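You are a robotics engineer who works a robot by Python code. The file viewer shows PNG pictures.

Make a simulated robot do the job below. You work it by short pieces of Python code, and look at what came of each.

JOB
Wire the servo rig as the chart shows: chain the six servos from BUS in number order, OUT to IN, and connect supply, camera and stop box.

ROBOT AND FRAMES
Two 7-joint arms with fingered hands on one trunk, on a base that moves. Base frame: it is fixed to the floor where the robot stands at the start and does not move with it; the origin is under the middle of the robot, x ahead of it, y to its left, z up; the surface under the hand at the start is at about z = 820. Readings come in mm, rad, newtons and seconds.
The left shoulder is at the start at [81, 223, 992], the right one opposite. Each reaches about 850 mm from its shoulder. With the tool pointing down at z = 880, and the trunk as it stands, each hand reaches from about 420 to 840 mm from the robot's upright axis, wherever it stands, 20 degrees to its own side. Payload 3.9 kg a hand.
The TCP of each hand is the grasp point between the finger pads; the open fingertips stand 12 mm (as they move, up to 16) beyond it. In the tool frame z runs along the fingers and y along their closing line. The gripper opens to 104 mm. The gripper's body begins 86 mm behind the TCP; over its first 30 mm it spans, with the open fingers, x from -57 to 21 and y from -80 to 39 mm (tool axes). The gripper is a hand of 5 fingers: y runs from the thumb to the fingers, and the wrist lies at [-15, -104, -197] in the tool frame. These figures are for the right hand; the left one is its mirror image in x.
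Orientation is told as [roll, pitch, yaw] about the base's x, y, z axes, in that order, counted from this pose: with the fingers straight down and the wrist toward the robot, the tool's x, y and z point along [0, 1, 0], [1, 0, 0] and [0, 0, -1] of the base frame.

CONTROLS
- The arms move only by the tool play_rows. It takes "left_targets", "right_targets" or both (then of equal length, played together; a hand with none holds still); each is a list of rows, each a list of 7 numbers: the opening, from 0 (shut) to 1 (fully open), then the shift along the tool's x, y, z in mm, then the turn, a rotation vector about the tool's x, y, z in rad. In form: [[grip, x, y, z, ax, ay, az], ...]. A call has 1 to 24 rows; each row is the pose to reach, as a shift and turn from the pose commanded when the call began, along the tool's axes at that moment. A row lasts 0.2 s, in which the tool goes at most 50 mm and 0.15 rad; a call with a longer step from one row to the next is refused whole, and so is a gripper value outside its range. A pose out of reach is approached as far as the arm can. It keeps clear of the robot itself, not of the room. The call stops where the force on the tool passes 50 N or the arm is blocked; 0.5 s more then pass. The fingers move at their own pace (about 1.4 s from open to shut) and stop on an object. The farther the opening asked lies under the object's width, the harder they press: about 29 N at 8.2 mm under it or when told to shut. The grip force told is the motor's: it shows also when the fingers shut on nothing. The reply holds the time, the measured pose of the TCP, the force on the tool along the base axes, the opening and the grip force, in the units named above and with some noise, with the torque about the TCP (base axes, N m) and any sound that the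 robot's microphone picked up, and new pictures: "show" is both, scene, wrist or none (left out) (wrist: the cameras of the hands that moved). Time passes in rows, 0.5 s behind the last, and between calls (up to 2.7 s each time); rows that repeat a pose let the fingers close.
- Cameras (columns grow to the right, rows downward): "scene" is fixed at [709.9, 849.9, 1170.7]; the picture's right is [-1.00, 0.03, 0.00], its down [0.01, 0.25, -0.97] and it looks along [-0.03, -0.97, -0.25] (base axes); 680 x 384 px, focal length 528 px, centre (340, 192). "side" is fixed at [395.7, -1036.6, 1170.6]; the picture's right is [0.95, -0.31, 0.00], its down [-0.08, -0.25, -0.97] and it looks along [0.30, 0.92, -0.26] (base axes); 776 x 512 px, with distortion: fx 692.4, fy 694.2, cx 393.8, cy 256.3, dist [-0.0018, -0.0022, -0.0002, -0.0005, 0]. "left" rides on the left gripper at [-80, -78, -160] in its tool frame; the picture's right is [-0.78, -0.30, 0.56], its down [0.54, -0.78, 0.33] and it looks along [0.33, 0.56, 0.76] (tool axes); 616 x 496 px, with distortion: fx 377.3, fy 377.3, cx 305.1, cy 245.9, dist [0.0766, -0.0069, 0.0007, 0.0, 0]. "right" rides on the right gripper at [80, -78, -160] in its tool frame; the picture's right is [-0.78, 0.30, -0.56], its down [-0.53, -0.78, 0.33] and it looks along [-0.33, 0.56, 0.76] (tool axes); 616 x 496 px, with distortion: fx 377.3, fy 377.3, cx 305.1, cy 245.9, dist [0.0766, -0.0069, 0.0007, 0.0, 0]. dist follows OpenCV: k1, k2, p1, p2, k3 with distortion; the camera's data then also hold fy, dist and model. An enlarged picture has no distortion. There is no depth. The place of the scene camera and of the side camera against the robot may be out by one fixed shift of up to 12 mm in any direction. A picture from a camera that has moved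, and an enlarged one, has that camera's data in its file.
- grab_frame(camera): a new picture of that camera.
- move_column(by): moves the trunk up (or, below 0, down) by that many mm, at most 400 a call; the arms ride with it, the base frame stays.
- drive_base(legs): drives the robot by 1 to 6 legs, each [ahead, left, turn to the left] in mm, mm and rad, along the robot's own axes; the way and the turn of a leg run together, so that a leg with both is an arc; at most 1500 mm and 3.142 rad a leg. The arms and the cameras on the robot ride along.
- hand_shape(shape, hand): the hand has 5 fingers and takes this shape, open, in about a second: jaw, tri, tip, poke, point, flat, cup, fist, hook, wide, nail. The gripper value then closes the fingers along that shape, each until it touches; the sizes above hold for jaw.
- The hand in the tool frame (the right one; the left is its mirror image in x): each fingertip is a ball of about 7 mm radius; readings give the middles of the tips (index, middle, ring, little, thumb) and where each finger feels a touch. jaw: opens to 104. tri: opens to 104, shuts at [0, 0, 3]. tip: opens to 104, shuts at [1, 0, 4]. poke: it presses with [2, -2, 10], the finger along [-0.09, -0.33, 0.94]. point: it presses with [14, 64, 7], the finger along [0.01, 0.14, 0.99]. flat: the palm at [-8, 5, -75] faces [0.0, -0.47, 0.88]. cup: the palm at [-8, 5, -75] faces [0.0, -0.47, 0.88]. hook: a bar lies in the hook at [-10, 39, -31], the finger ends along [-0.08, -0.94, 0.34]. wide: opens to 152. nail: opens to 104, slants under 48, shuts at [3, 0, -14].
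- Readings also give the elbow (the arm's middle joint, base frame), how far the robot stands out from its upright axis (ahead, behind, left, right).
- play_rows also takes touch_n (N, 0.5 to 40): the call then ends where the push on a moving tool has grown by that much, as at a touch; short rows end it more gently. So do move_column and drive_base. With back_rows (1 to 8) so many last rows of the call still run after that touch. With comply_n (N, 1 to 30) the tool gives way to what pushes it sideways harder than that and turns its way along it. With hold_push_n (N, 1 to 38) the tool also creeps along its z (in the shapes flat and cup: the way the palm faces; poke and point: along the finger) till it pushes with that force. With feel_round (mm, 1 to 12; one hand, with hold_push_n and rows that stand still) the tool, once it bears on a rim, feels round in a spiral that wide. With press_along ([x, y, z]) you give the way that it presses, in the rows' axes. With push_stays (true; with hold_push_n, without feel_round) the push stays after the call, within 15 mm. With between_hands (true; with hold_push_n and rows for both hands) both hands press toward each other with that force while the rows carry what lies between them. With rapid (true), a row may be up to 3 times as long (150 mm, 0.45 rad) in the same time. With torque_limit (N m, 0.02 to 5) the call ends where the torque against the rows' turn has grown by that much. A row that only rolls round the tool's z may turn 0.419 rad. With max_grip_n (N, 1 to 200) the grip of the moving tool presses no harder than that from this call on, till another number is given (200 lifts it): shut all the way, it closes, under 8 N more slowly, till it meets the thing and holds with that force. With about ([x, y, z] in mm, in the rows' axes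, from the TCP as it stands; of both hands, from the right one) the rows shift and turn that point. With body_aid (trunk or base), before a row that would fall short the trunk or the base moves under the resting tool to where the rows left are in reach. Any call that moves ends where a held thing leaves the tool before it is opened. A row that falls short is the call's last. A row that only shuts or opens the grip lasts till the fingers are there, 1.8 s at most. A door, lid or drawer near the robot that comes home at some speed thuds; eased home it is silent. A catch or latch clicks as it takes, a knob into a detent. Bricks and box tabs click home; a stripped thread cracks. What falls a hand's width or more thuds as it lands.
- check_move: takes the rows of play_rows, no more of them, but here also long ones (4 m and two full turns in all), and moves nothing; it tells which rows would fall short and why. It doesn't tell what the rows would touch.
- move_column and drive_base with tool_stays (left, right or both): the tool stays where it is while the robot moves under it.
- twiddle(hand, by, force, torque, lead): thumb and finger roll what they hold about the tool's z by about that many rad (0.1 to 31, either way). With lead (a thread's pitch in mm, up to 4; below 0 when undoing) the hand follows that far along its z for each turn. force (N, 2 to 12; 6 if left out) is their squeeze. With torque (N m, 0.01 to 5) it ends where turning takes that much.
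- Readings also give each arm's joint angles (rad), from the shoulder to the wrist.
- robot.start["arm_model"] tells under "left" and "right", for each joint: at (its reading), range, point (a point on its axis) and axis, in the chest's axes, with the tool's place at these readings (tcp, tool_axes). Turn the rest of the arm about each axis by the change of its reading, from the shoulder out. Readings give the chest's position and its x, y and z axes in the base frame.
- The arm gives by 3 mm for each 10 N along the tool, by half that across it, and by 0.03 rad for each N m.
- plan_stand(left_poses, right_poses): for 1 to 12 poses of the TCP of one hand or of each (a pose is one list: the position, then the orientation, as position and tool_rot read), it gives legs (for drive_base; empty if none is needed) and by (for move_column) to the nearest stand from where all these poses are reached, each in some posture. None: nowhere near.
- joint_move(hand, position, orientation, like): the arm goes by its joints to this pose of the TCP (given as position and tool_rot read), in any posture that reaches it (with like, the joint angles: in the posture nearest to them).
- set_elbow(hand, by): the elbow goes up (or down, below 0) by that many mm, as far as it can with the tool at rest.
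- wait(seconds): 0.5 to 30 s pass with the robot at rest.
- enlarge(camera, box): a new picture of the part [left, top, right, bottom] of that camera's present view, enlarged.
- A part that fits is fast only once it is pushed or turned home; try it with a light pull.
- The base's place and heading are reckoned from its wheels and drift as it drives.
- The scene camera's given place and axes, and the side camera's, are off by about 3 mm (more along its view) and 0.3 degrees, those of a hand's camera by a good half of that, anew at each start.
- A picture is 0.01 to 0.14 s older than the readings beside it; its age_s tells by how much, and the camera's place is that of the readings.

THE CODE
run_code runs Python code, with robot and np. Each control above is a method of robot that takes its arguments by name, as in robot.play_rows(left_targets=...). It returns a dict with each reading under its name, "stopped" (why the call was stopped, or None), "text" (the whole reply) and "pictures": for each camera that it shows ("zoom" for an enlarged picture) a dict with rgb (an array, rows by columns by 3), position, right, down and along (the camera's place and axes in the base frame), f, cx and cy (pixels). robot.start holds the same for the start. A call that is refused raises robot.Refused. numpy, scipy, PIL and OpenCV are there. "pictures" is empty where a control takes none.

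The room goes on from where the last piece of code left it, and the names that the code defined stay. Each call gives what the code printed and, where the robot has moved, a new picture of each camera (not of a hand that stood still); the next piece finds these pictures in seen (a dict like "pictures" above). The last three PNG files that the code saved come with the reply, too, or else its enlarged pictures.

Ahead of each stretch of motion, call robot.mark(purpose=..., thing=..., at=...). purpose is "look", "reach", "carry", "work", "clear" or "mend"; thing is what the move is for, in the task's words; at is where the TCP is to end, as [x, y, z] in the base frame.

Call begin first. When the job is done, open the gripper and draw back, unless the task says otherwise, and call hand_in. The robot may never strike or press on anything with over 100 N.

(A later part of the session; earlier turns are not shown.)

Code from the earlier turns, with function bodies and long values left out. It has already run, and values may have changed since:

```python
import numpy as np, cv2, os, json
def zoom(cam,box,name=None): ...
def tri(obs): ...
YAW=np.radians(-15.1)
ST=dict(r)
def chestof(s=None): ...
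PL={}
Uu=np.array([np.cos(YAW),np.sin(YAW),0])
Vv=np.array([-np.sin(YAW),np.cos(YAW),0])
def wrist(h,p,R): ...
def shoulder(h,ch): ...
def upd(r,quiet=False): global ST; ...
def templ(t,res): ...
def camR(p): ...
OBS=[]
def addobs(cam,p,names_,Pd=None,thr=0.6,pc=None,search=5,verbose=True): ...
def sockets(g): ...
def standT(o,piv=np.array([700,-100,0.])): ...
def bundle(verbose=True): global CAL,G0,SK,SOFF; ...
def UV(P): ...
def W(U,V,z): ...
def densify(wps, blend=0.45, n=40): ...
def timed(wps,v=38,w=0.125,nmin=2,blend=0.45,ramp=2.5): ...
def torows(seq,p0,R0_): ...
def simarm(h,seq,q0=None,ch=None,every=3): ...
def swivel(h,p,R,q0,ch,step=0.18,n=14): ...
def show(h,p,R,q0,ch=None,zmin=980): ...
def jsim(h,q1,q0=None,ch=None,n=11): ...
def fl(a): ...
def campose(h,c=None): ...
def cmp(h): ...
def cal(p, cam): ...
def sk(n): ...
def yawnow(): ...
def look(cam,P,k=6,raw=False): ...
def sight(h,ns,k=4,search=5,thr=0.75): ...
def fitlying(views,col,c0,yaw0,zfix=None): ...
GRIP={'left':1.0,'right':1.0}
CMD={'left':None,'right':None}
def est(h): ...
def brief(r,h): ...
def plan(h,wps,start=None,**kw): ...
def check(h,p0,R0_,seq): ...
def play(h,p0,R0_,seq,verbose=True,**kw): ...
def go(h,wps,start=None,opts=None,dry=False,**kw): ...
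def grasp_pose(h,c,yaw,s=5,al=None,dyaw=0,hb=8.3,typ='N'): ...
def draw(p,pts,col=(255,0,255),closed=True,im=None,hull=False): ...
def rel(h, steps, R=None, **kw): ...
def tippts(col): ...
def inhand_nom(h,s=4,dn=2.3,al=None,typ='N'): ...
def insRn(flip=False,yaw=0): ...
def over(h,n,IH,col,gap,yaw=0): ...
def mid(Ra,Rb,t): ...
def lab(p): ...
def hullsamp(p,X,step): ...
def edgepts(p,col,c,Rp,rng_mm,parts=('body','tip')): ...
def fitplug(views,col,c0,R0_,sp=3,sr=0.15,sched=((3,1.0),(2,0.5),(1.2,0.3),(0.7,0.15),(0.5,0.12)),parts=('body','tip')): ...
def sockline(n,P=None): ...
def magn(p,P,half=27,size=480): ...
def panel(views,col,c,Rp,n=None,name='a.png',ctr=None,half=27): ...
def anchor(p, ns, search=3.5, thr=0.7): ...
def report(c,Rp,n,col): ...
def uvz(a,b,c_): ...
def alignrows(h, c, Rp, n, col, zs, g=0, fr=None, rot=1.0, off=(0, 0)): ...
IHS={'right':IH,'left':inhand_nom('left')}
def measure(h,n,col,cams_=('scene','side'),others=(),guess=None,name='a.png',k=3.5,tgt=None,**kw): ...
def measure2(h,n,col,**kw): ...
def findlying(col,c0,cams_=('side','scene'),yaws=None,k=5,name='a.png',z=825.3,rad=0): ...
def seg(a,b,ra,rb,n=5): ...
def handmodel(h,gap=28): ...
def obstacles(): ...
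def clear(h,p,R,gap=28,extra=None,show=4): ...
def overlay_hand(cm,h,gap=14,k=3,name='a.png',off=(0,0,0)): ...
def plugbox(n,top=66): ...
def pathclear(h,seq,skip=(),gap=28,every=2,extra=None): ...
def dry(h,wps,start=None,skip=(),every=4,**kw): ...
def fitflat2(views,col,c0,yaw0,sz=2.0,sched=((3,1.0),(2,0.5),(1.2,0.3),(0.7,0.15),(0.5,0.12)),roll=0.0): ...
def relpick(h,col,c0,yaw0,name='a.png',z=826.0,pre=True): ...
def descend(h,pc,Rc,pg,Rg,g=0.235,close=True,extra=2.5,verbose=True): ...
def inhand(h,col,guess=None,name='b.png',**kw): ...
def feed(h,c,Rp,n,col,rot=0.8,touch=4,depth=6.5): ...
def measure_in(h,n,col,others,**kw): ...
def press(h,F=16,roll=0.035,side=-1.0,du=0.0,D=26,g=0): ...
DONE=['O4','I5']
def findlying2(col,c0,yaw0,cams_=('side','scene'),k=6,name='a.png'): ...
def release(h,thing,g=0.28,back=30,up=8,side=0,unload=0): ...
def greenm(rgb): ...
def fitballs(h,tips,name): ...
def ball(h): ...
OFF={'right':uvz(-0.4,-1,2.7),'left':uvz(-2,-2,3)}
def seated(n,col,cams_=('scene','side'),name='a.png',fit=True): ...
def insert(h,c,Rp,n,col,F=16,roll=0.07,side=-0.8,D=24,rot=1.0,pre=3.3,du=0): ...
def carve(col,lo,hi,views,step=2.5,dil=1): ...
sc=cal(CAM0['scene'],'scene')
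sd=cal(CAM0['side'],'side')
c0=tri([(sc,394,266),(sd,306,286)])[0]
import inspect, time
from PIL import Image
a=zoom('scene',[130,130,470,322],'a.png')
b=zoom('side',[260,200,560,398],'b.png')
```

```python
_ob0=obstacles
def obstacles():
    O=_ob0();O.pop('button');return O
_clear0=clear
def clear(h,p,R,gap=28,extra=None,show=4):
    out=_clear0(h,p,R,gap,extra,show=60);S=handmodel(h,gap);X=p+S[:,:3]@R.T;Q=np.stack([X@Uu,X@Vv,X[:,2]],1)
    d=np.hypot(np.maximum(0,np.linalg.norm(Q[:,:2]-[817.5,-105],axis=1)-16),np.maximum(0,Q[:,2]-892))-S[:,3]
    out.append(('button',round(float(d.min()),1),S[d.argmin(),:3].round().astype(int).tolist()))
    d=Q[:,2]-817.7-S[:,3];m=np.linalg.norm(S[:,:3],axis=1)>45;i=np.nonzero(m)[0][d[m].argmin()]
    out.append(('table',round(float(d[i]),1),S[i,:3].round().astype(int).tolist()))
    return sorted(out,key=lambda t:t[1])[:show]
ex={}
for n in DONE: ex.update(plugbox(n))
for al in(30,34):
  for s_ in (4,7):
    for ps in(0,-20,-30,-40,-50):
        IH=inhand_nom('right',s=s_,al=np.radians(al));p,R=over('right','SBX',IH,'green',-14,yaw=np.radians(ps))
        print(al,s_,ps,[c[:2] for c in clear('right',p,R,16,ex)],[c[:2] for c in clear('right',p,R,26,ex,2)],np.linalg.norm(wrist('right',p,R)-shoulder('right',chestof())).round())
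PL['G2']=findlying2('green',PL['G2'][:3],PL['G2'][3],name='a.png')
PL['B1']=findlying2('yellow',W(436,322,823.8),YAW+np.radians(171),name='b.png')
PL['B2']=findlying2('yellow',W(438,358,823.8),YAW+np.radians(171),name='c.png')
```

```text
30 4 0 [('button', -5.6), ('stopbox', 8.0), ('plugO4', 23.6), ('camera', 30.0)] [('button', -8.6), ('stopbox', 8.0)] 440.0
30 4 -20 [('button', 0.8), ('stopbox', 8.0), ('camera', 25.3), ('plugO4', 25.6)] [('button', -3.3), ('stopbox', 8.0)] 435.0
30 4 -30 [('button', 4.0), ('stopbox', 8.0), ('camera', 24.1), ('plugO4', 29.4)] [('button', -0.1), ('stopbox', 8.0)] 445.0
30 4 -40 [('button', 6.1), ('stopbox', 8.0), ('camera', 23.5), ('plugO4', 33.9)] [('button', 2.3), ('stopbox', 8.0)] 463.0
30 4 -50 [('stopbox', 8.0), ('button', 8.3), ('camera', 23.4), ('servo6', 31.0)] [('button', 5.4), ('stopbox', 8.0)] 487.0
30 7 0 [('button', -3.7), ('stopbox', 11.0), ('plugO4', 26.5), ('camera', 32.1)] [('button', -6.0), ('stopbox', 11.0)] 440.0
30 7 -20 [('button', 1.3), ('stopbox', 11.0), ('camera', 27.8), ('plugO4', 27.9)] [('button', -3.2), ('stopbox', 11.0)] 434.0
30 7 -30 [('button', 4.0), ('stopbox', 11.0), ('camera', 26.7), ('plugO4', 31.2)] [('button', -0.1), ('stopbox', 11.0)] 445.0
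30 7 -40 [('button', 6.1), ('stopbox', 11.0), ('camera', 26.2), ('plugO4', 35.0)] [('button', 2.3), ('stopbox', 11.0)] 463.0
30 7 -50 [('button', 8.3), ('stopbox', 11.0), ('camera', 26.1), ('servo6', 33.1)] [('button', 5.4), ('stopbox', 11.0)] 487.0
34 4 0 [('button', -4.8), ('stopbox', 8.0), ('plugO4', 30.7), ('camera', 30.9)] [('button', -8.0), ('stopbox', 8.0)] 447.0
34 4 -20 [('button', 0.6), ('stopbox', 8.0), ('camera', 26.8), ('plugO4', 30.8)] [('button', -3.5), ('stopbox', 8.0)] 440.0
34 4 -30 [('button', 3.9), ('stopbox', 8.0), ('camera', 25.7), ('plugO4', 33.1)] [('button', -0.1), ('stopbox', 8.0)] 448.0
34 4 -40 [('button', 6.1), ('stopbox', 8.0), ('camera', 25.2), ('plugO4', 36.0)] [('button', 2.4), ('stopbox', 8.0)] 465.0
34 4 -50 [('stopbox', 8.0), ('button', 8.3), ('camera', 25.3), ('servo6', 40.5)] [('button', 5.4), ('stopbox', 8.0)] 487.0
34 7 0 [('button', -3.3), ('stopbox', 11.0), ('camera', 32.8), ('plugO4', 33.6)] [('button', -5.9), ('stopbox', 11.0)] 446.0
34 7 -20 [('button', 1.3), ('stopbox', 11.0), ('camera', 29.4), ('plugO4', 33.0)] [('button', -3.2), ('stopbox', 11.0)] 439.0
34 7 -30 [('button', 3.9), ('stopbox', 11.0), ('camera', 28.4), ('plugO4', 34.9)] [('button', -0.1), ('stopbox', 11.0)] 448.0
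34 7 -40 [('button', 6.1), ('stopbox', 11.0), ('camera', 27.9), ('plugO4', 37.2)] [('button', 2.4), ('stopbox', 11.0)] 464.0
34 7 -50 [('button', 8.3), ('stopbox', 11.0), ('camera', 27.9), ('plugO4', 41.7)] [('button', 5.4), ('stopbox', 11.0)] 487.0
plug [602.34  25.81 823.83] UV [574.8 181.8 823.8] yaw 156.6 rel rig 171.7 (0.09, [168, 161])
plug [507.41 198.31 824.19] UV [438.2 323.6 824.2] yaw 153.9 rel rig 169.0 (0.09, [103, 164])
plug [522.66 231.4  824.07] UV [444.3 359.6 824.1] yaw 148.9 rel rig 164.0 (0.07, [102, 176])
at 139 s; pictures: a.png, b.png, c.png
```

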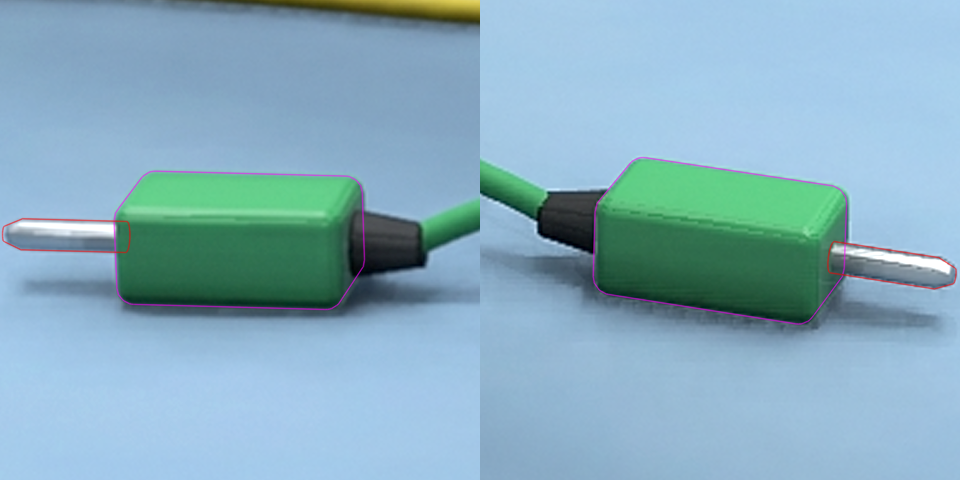

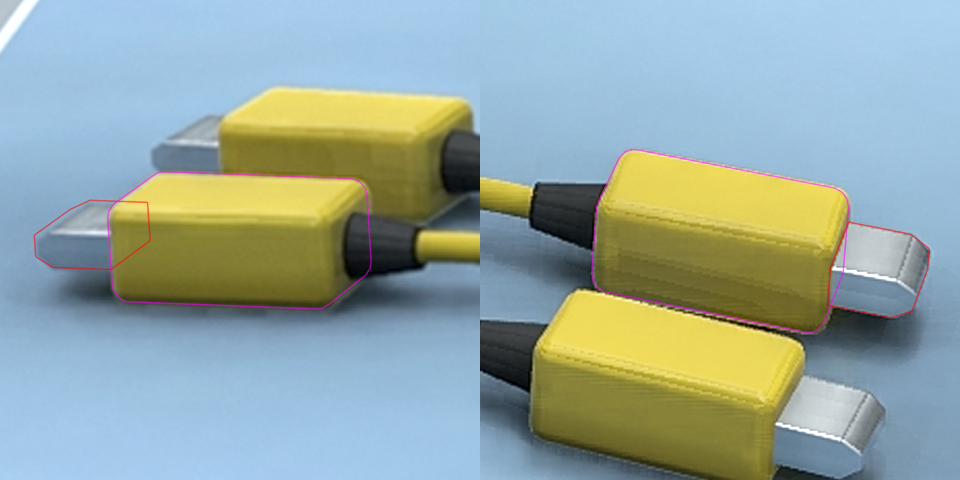

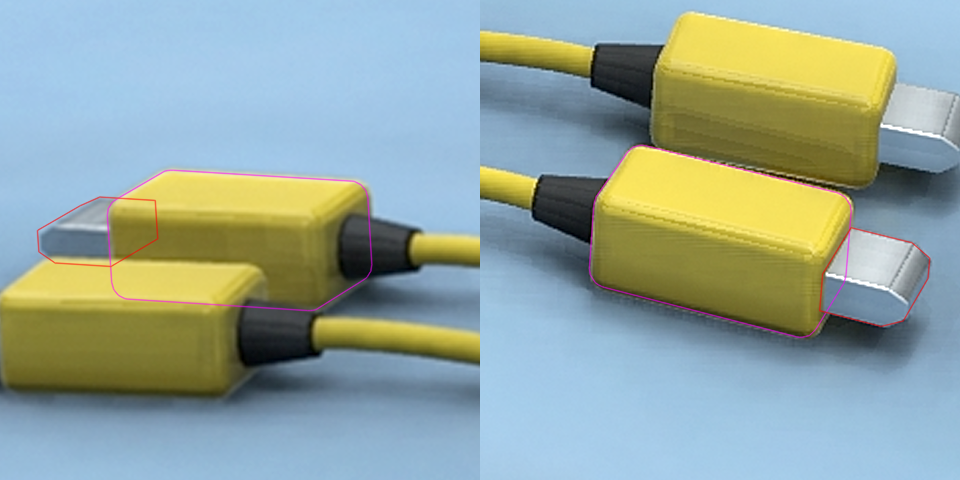

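```python
alB=np.radians(31)
for k in('B2',):
  for al in(28,32):
    for dy in(-0.12,0,0.12):
      pg,Rg=grasp_pose('left',PL[k][:3],PL[k][3],s=4,al=np.radians(al),dyaw=dy)
      print(k,al,dy,np.linalg.norm(wrist('left',pg,Rg)-shoulder('left',chestof())).round(),clear('left',pg,Rg,26,ex,2))
pgB,RgB=grasp_pose('left',PL['B2'][:3]+uvz(-3,-2,2.5),PL['B2'][3],s=4,al=alB)
show('left',pgB,RgB,ST['left_joint angles'])
p0,R0_=est('left')
wpsL=[(p0+uvz(-45,15,55),R0_,0.28),(W(600,260,1010),mid(R0_,RgB,0.45),0.28),(pgB+uvz(25,-5,110),mid(R0_,RgB,0.92),0.27),(pgB+[0,0,26],RgB,0.26)]
seq=dry('left',wpsL,v=38,w=0.13,skip=['STP'])
```

```text
B2 28 -0.12 533.0 [('table', 19.3, [28, 24, -32]), ('plate', 120.3, [29, -52, -115])]
B2 28 0 535.0 [('table', 19.3, [28, 24, -32]), ('plate', 123.1, [29, -52, -115])]
B2 28 0.12 535.0 [('table', 19.3, [28, 24, -32]), ('plate', 125.6, [32, -34, -108])]
B2 32 -0.12 542.0 [('table', 16.2, [28, 24, -32]), ('plate', 112.0, [29, -52, -115])]
B2 32 0 544.0 [('table', 16.2, [28, 24, -32]), ('plate', 114.6, [29, -52, -115])]
B2 32 0.12 544.0 [('table', 16.2, [28, 24, -32]), ('plate', 117.6, [32, -34, -108])]
   [ 2.11  0.62 -2.57  1.23  2.69 -1.69 -1.78] 0.0 [ 419.  310. 1143.]
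   [ 2.08  0.65 -2.49  1.23  2.64 -1.71 -1.74] 0.08 [ 416.  318. 1134.]
   [ 1.99  0.73 -2.29  1.23  2.51 -1.77 -1.65] 0.24 [ 409.  334. 1111.]
   [ 1.89  0.78 -2.07  1.23  2.4  -1.83 -1.57] 0.18 [ 403.  346. 1087.]
   [ 1.77  0.81 -1.86  1.23  2.29 -1.9  -1.5 ] 0.11 [ 398.  353. 1062.]
   [ 1.65  0.83 -1.64  1.23  2.19 -1.97 -1.44] 0.04 [ 394.  356. 1037.]
   [ 1.59  0.83 -1.54  1.23  2.14 -2.01 -1.41] 0.0 [ 393.  356. 1025.]
17 rows; every row is in reach
0 [ 791. -106.  945.] [ 1.73  0.47 -1.55  1.3   1.99 -0.49 -1.53] m 0.87 el [ 461.  257. 1059.] err 0.0 0.0
4 [715. -16. 998.] [ 1.92  0.7  -1.55  1.48  2.14 -0.87 -1.42] m 0.73 el [ 417.  324. 1108.] err 0.0 0.0
8 [637. 105. 998.] [ 2.02  0.79 -1.6   1.33  2.33 -1.49 -1.42] m 0.51 el [ 393.  347. 1126.] err 0.0 0.0
12 [565. 195. 954.] [ 1.98  0.81 -1.74  1.22  2.38 -1.93 -1.41] m 0.08 el [ 394.  350. 1114.] err 0.0 0.0
16 [526. 226. 859.] [ 1.81  0.82 -1.85  1.24  2.31 -1.94 -1.46] m 0.07 el [ 396.  355. 1073.] err 0.0 0.0
clear [('table', 45.5, 16, [28, 24, -32]), ('ctrl', 59.9, 0, [-1, -22, 5]), ('plugI5', 63.4, 0, [0, -46, -48]), ('camera', 77.1, 0, [-1, 21, 6]), ('plugPOW', 88.4, 0, [0, -27, -6]), ('servo5', 90.8, 0, [0, -27, -6])]
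at 139 s; pictures: scene, side
```

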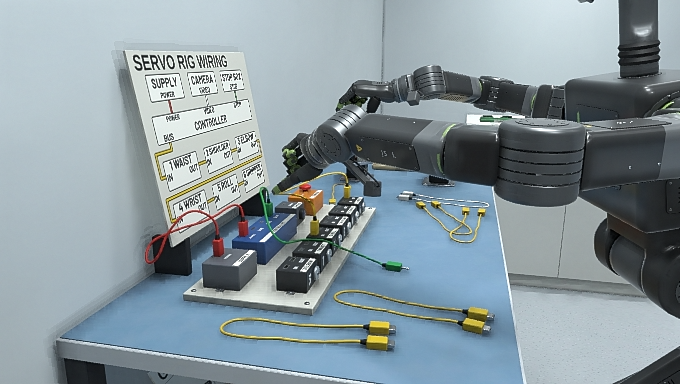

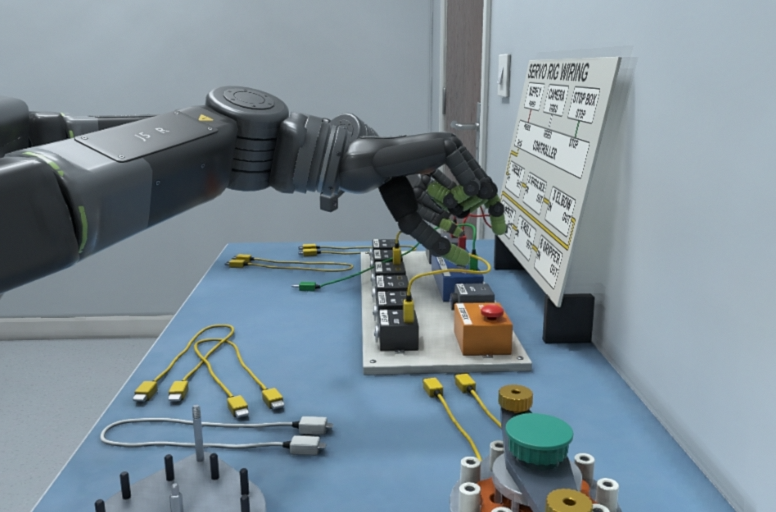

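```python
alG=np.radians(30)
pgG,RgG=grasp_pose('right',PL['G2'][:3]+[0,0,3],PL['G2'][3],s=4,al=alG)
print(clear('right',pgG-[0,0,2.7],RgG,26,ex))
p0,R0_=est('right')
wpsR=[(W(640,-150,1020),mid(R0_,RgG,0.35),0.28),(pgG+uvz(-10,-50,115),mid(R0_,RgG,0.9),0.27),(pgG+[0,0,26],RgG,0.27)]
seqR=dry('right',wpsR,v=38,w=0.13)
def seqN(h,wps,N,start=None,**kw):
    # the same path stretched to N rows
    v,w=kw.pop('v',38),kw.pop('w',0.13)
    for f in np.arange(1,0.1,-0.01):
        p0,R0_,seq=plan(h,wps,start,v=v*f,w=w*f,**kw);start=(p0,R0_)
        if len(seq)>=N: break
    return p0,R0_,seq[:N-1]+[seq[-1]]
def go2(wl,wr,lagR=0,lagL=0,dryrun=False,**kw):
    sl,sr=est('left'),est('right')
    nl=len(plan('left',wl,sl,**kw)[2]);nr=len(plan('right',wr,sr,**kw)[2]);N=max(nl+lagL,nr+lagR)
    pl,Rl,L=seqN('left',wl,N-lagL,sl,**kw);pr,Rr,R_=seqN('right',wr,N-lagR,sr,**kw)
    L=[(pl,Rl,GRIP['left'])]*lagL+L;R_=[(pr,Rr,GRIP['right'])]*lagR+R_
    md=[]
    for a,b in zip(L,R_):
        A=handmodel('left');B=handmodel('right');XA=a[0]+A[:,:3]@a[1].T;XB=b[0]+B[:,:3]@b[1].T
        md.append((np.linalg.norm(XA[:,None]-XB[None],axis=2)-A[:,3][:,None]-B[:,3][None]).min())
    print(N,'rows; hands apart',np.round(min(md)))
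    if dryrun: return
    nch=int(np.ceil(N/24));sz=int(np.ceil(N/nch))
    for i in range(0,N,sz):
        a,b=L[i:i+sz],R_[i:i+sz];r=upd(robot.play_rows(left_targets=torows(a,pl,Rl),right_targets=torows(b,pr,Rr)))
        pl,Rl,GRIP['left']=a[-1];pr,Rr,GRIP['right']=b[-1]
        if r['stopped']: break
    CMD['left']=CMD['right']=None
    brief(r,'left');brief(r,'right');return r
go2(wpsL,wpsR,lagR=2,dryrun=True,v=38,w=0.13)
```

```text
[('servo1', 9.5, [-42, 22, -85]), ('servo5', 10.8, [-42, 22, -85]), ('plate', 11.1, [-44, 14, -42]), ('table', 17.8, [-28, 24, -32])]
18 rows; every row is in reach
0 [ 658. -472. 1018.] [ 1.88  1.37 -1.53  2.18  0.51 -1.14  1.05] m 0.33 el [ 242. -635. 1071.] err 0.0 0.0
4 [ 601. -351. 1018.] [ 1.99  1.27 -1.46  2.28  1.03 -1.16  0.86] m 0.23 el [ 268. -626. 1090.] err 0.0 0.0
8 [ 582. -210.  995.] [ 1.96  0.96 -1.45  2.12  1.4  -1.06  0.72] m 0.39 el [ 355. -576. 1107.] err 0.0 0.0
12 [585. -69. 960.] [ 1.82  0.55 -1.44  1.72  1.76 -1.    0.36] m 0.8 el [ 446. -473. 1086.] err 0.0 0.0
16 [607.  18. 869.] [ 1.59  0.19 -1.41  1.2   1.98 -1.07 -0.12] m 0.6 el [ 481. -363. 1015.] err 0.0 0.0
17 [609.  23. 860.] [ 1.57  0.17 -1.4   1.15  1.99 -1.09 -0.16] m 0.57 el [ 481. -353. 1009.] err 0.0 0.0
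clear [('servo5', 25.2, 17, [-44, 14, -52]), ('servo1', 27.5, 17, [-44, 14, -52]), ('plate', 36.8, 17, [-44, 14, -42]), ('plugI5', 37.9, 17, [-42, 22, -85]), ('table', 46.5, 17, [-28, 24, -32]), ('servo2', 61.0, 17, [-32, -34, -108])]
20 rows; hands apart 107.0
at 139 s; pictures: scene, side
```

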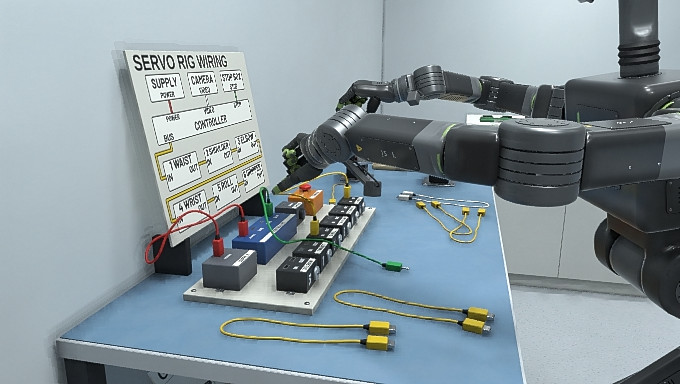

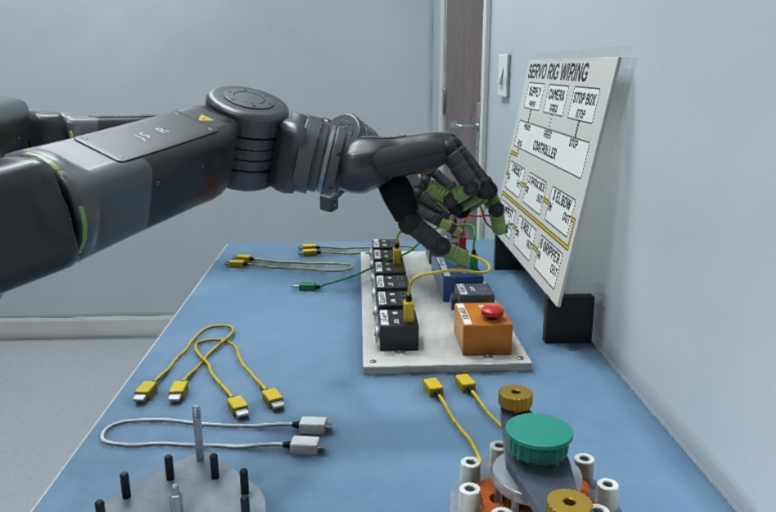

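```python
robot.mark(purpose='reach',thing='free plug of the green stop box cable (right hand); next yellow plug (left hand)',at=fl(pgG+[0,0,26]))
r=go2(wpsL,wpsR,lagR=2,v=38,w=0.13)
c,yw,(pc,Rc)=relpick('right','green',PL['G2'][:3]+[0,0,3],PL['G2'][3],z=827)
```

```text
20 rows; hands apart 107.0
t 143.9 pos [526.9, 225.4, 859.1] rot [-0.541, 0.001, -2.121] F [0.9, 0.4, -0.9] T [-0.02, 0.01, -0.01] w 29.0 gf 0.0
  q [1.806, 0.82, -1.834, 1.255, 2.306, -1.936, -1.456] elbow [397.3, 354.7, 1074.8] tips [0.2, 20.3, 3.4] [0.1, -21.1, 2.7]
  > left joints allow a turn about the tool's z of: [0.524, -4.189]
  > right joints allow a turn about the tool's z of: [2.269, -0.698]
t 143.9 pos [607.4, 21.0, 860.1] rot [0.522, 0.003, 1.163] F [-0.1, 0.3, -1.1] T [0.02, -0.02, -0.01] w 28.6 gf 0.0
  q [1.557, 0.183, -1.393, 1.173, 1.969, -1.091, -0.154] elbow [480.1, -356.1, 1009.2] tips [0.1, 22.0, 3.9] [0.5, -23.7, 3.1]
  > left joints allow a turn about the tool's z of: [0.524, -4.189]
  > right joints allow a turn about the tool's z of: [2.269, -0.698]
plug [599.15  24.68 822.24] [572.  179.9 822.2] yaw 156.8 (0.05, [152])
at 144 s; pictures: scene, right, left, side, a.png
```

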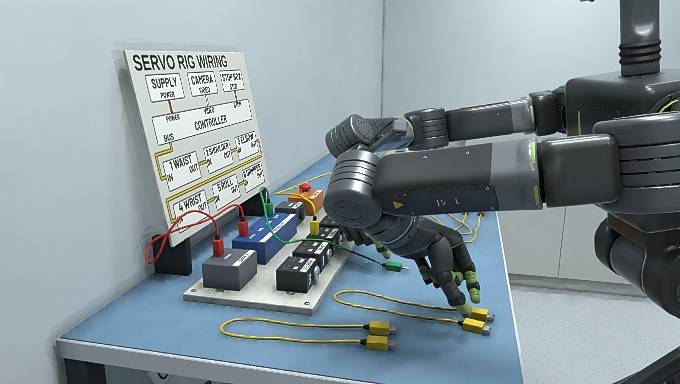

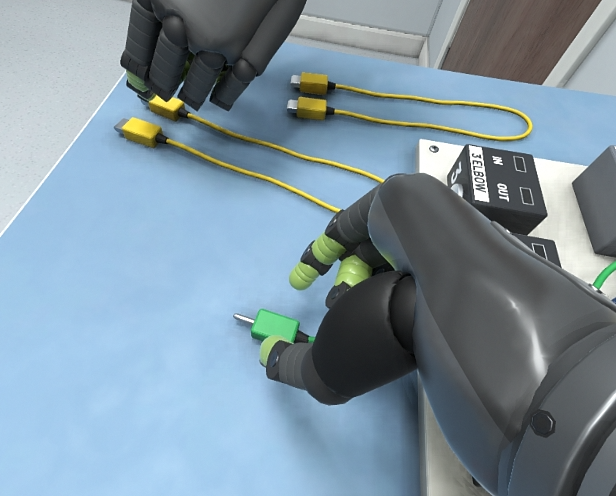

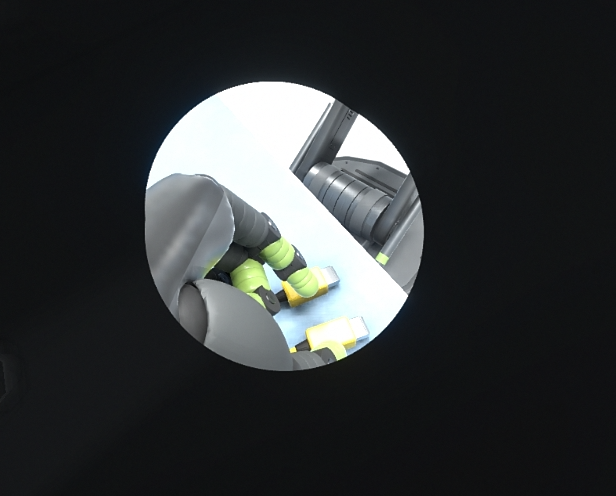

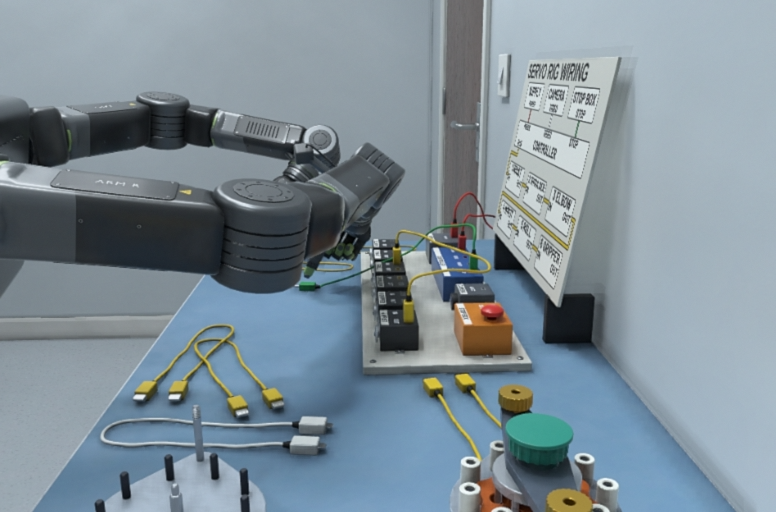

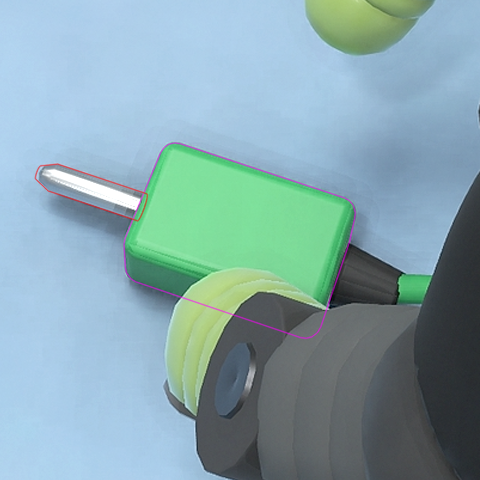

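```python
cG=W(572.2,179.2,825.3)
pg2,Rg2=grasp_pose('right',cG,yw,s=4,al=alG);print(pg2-pc)
robot.mark(purpose='reach',thing='free plug of the green stop box cable',at=fl(pg2))
r=descend('right',pc,Rc,pg2,Rg2,g=0.235)
IHS['right']=inhand('right','green',guess=inhand_nom('right',al=alG))
```

```text
[ -1.7    0.2  -26.09]
t 147.8 pos [607.3, 22.0, 831.7] rot [0.527, -0.003, 1.165] F [-0.2, 0.1, 1.1] T [0.01, 0.03, 0.02] w 8.2 gf 13.2
  q [1.504, 0.178, -1.395, 1.161, 1.948, -1.065, -0.188] elbow [479.1, -355.2, 989.6] tips [1.0, 11.6, 4.0] [0.4, -13.0, 3.2]
  > right_touch: [[1.2, 7.6, 4.2], -, -, -, [0.0, -9.2, 4.5]]
  > right joints allow a turn about the tool's z of: [2.269, -0.698]
  > a touch in row 12; it went on from row 13
in hand [ 3.35 -0.34 12.29] rot vs 40deg grasp [ 4.09  7.2  -6.52] (0.06, [130])
at 148 s; pictures: scene, right, side, b.png
```

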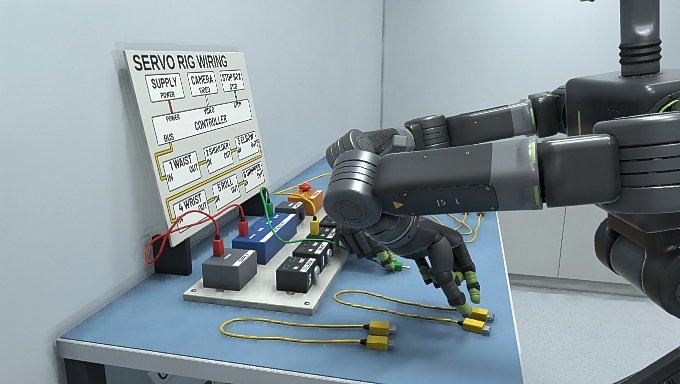

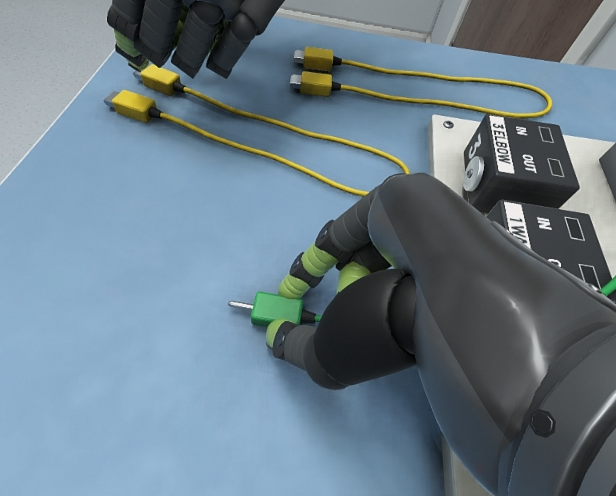

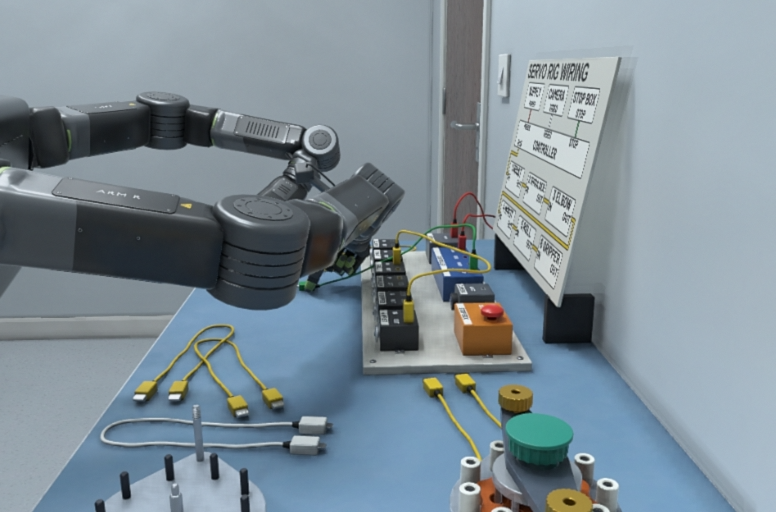

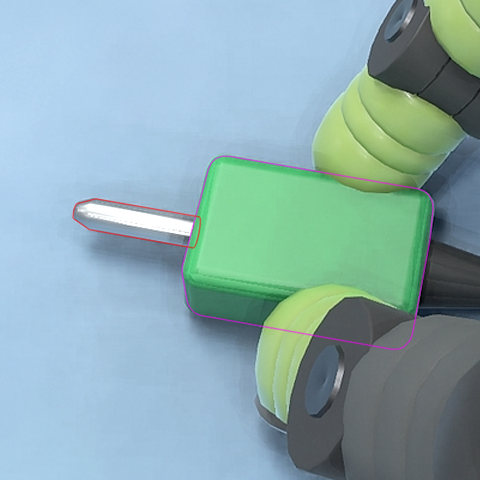

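```python
psG=np.radians(-45)
IHn=inhand_nom('right',s=4,al=alG)
pi_,Ri=over('right','SBX',(IHS['right'][0]*0.5+IHn[0]*0.5,IHn[1]),'green',9,yaw=psG);pi_=pi_+OFF['right']
p0,R0_=est('right')
wps=[(p0+uvz(-8,0,70),mid(R0_,Ri,0.08),0),(W(660,135,1035),mid(R0_,Ri,0.55),0),(W(800,-35,1020),mid(R0_,Ri,0.95),0),(pi_+[0,0,25],Ri,0),(pi_,Ri,0)]
seq=dry('right',wps,v=33,w=0.12)
```

```text
20 rows; every row is in reach
0 [606.  23. 843.] [ 1.53  0.18 -1.4   1.17  1.94 -1.07 -0.16] m 0.58 el [ 477. -354.  999.] err 0.0 0.0
4 [622.   4. 945.] [ 1.86  0.2  -1.49  1.34  1.76 -1.13  0.17] m 0.6 el [ 479. -361. 1103.] err 0.0 0.0
8 [ 669.  -47. 1015.] [ 2.12  0.17 -1.62  1.36  1.53 -1.27  0.29] m 0.57 el [ 459. -350. 1184.] err 0.0 0.0
12 [ 725. -157. 1026.] [ 2.21  0.28 -1.82  1.51  1.21 -1.29  0.38] m 0.68 el [ 442. -386. 1206.] err 0.0 0.0
16 [ 772. -258.  979.] [ 2.15  0.38 -2.05  1.6   0.79 -1.27  0.55] m 0.52 el [ 444. -418. 1180.] err 0.0 0.0
19 [ 780. -273.  916.] [ 2.04  0.37 -2.12  1.59  0.63 -1.26  0.67] m 0.44 el [ 457. -417. 1147.] err 0.0 0.0
clear [('button', 18.3, 19, [1, -14, 5]), ('servo5', 20.8, 0, [-44, 14, -61]), ('servo1', 22.7, 0, [-42, 22, -85]), ('plate', 23.6, 0, [-44, 14, -42]), ('table', 30.4, 0, [-28, 24, -32]), ('stopbox', 34.6, 19, [1, -14, 5])]
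at 148 s; pictures: scene, side
```

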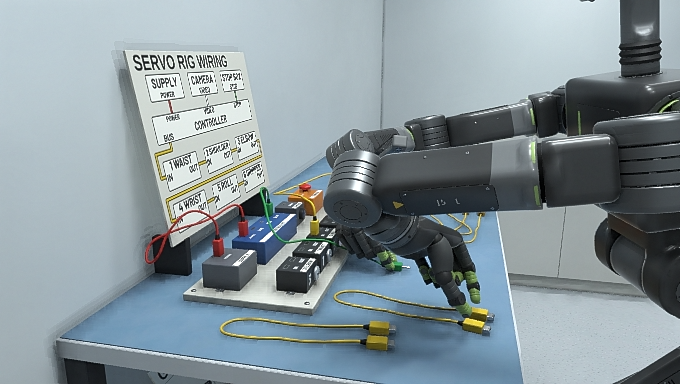

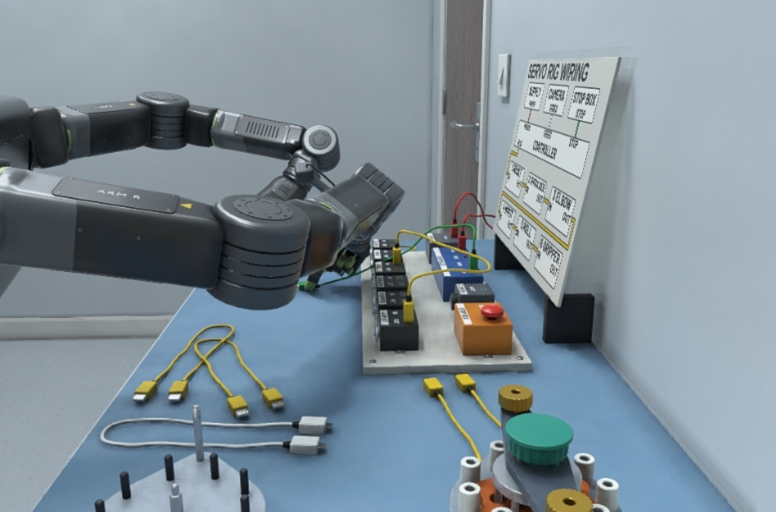

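```python
robot.mark(purpose='carry',thing='green plug to STOP BOX STOP',at=fl(pi_))
r=go('right',wps,v=33,w=0.12)
IHS['right']=inhand('right','green')
c,Rp,ih,va=measure('right','SBX','green',others=['CAM'])
```

```text
t 152.5 pos [780.5, -272.1, 918.7] rot [-1.049, 0.003, 0.522] F [0.3, 0.7, 0.3] T [-0.01, 0.02, 0.0] w 6.5 gf 13.3
  q [2.058, 0.375, -2.112, 1.602, 0.644, -1.274, 0.658] elbow [459.0, -420.7, 1145.1] tips [0.9, 11.5, 4.0] [-6.0, -12.3, 2.2]
  > right_touch: [[0.2, 7.2, 4.3], -, -, -, [-5.1, -8.2, 2.4]]
  > right joints allow a turn about the tool's z of: [2.269, -1.92]
in hand [-1.58 -1.03 12.76] rot vs 40deg grasp [  5.47   3.35 -14.39] (0.05, [97])
anchor (None, {'SBX': 0.21}) fit (0.08, [77, 26, 154]) moved [-0.54  0.02 -1.08]
tip - socket (u,v,z) [ -3.37 -12.27  16.95] tilt about (u,v,z) deg [-16.71   4.15 -38.56]
in hand [-0.5  -1.49 13.05] [  4.4    7.42 -17.11]
at 152 s; pictures: scene, right, side, b.png, a.png
```

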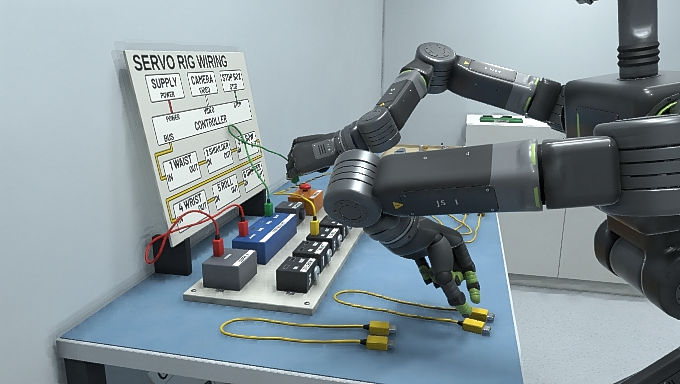

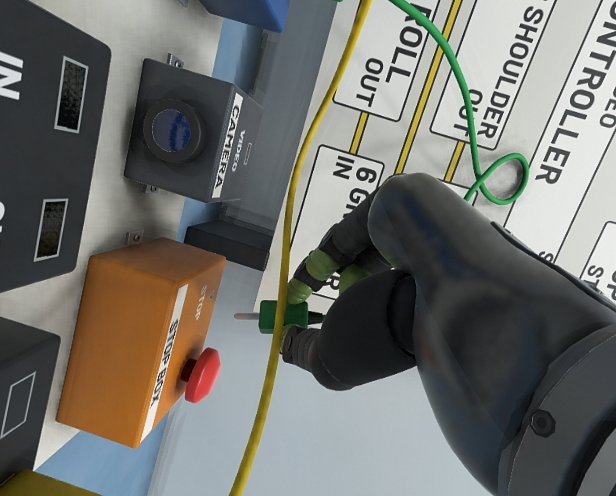

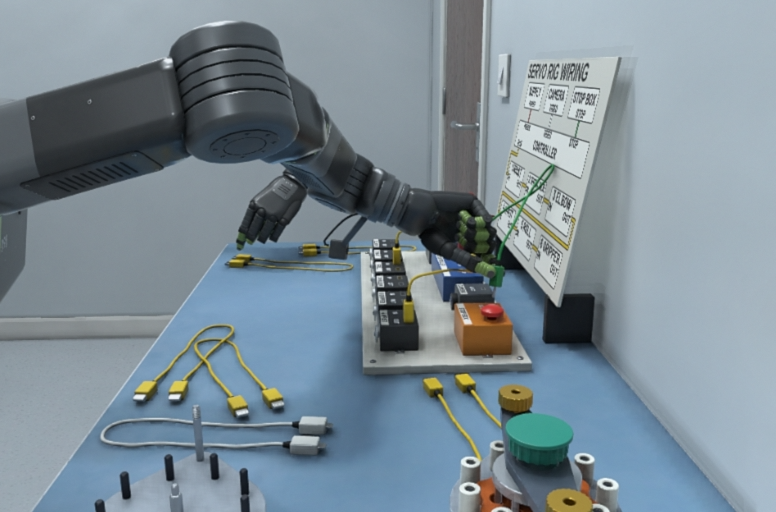

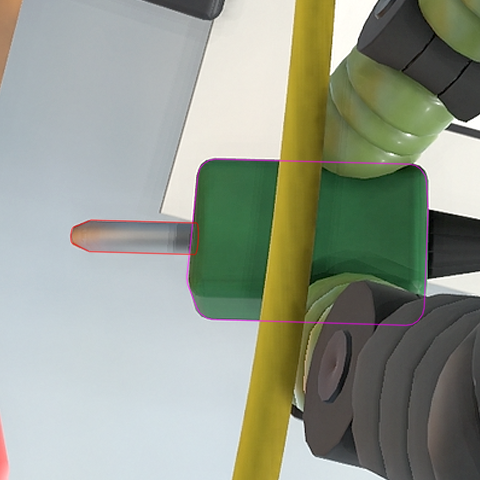

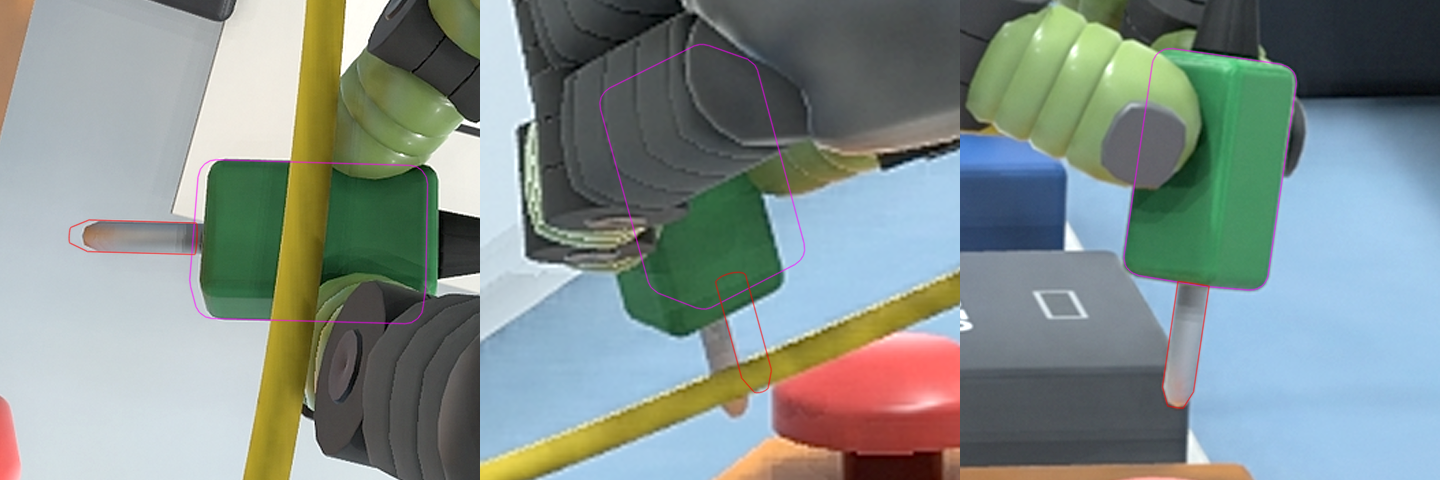

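```python
vs=[va[1],va[2]]
c1,Rp1,e,E=fitplug(vs,'green',c+uvz(2.5,3,-1.5),Rp,sp=4,sr=0.15,sched=((4,1.5),(3,1.0),(2,0.5),(1.2,0.3),(0.7,0.15),(0.5,0.12)));print(e,c1-c);report(c1,Rp1,'SBX','green')
panel(va,'green',c1,Rp1,'SBX','a.png')
z1=look('scene',sk('SBX')+[0,0,15],6);Image.fromarray(z1['rgb']).save('b.png')
z2=look('side',sk('SBX')+[0,0,15],6);Image.fromarray(z2['rgb']).save('c.png')
```

```text
(0.07, [65, 153]) [ 2.37  4.82 -1.76]
tip - socket (u,v,z) [-2.32 -7.24 15.25] tilt about (u,v,z) deg [-17.23   3.88 -39.03]
at 152 s; pictures: a.png, b.png, c.png
```

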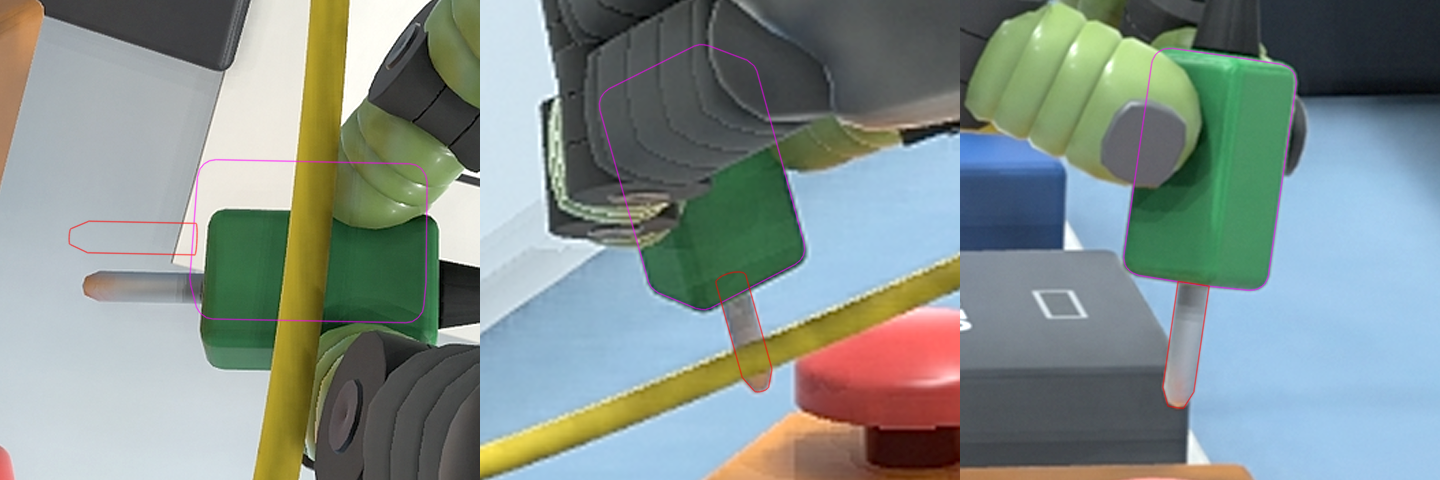

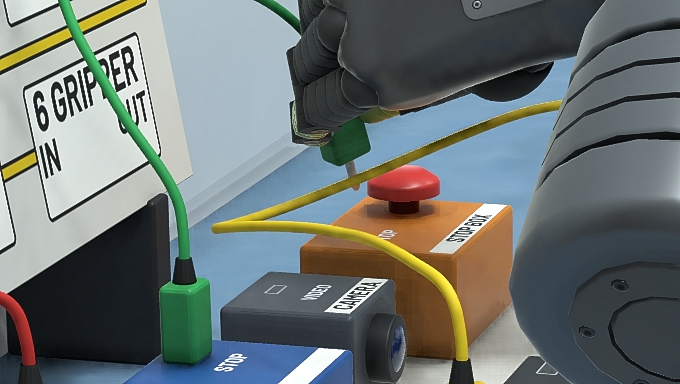

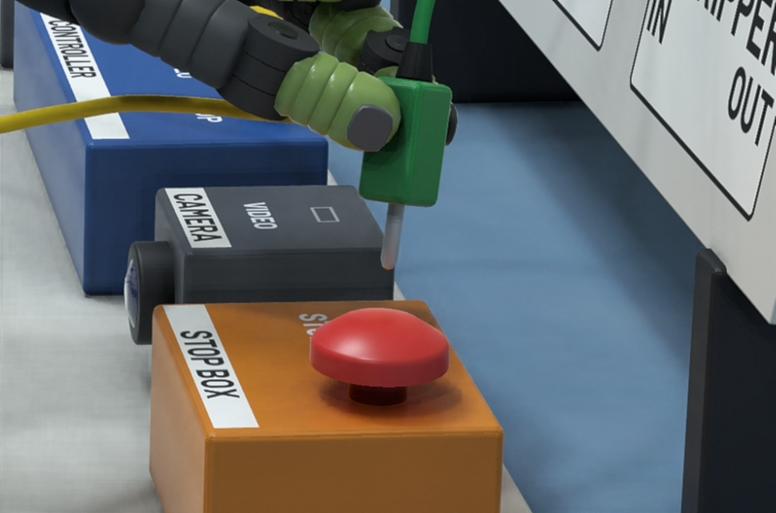

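```python
raw=look('right',sk('SBX')+[0,0,8],4,raw=True);vh=cal(raw,'right')
im=draw(vh,sockline('SBX'),(0,255,255),im=vh['rgb'].copy());Image.fromarray(im).save('a.png')
raw2=look('right',sk('CAM'),4,raw=True);vh2=cal(raw2,'right')
im=draw(vh2,sockline('CAM'),(0,255,255),im=vh2['rgb'].copy());Image.fromarray(im).save('b.png')
raw3=look('right',sk('O6')/2+sk('I6')/2,1.8,raw=True);vh3=cal(raw3,'right')
im=draw(vh3,sockline('O6'),(0,255,255),im=vh3['rgb'].copy());im=draw(vh3,sockline('I6'),(0,255,255),im=im);Image.fromarray(im).save('c.png')
print(UV(vh['position']),[ (o[0],o[5]) for o in OBS if o[1]=='SBX'])
print(anchor(vh,['SBX'],search=7,thr=0.1)[1],anchor(vh2,['CAM'],search=7,thr=0.1)[1],anchor(vh3,['O6','I6'],search=7,thr=0.1)[1])
```

```text
[638.4   8.7 931.8] [('right', 0), ('scene', 0), ('right', 0), ('right', 1), ('right', 1), ('right', 1), ('right', 1), ('right', 1)]
(None, {'SBX': 0.0}) ([0.6, 5.7, -2.4], {'CAM': 0.85}) ([0.7, 5.7, -1.7], {'O6': 0.65, 'I6': 0.66})
at 152 s; pictures: a.png, b.png, c.png
```

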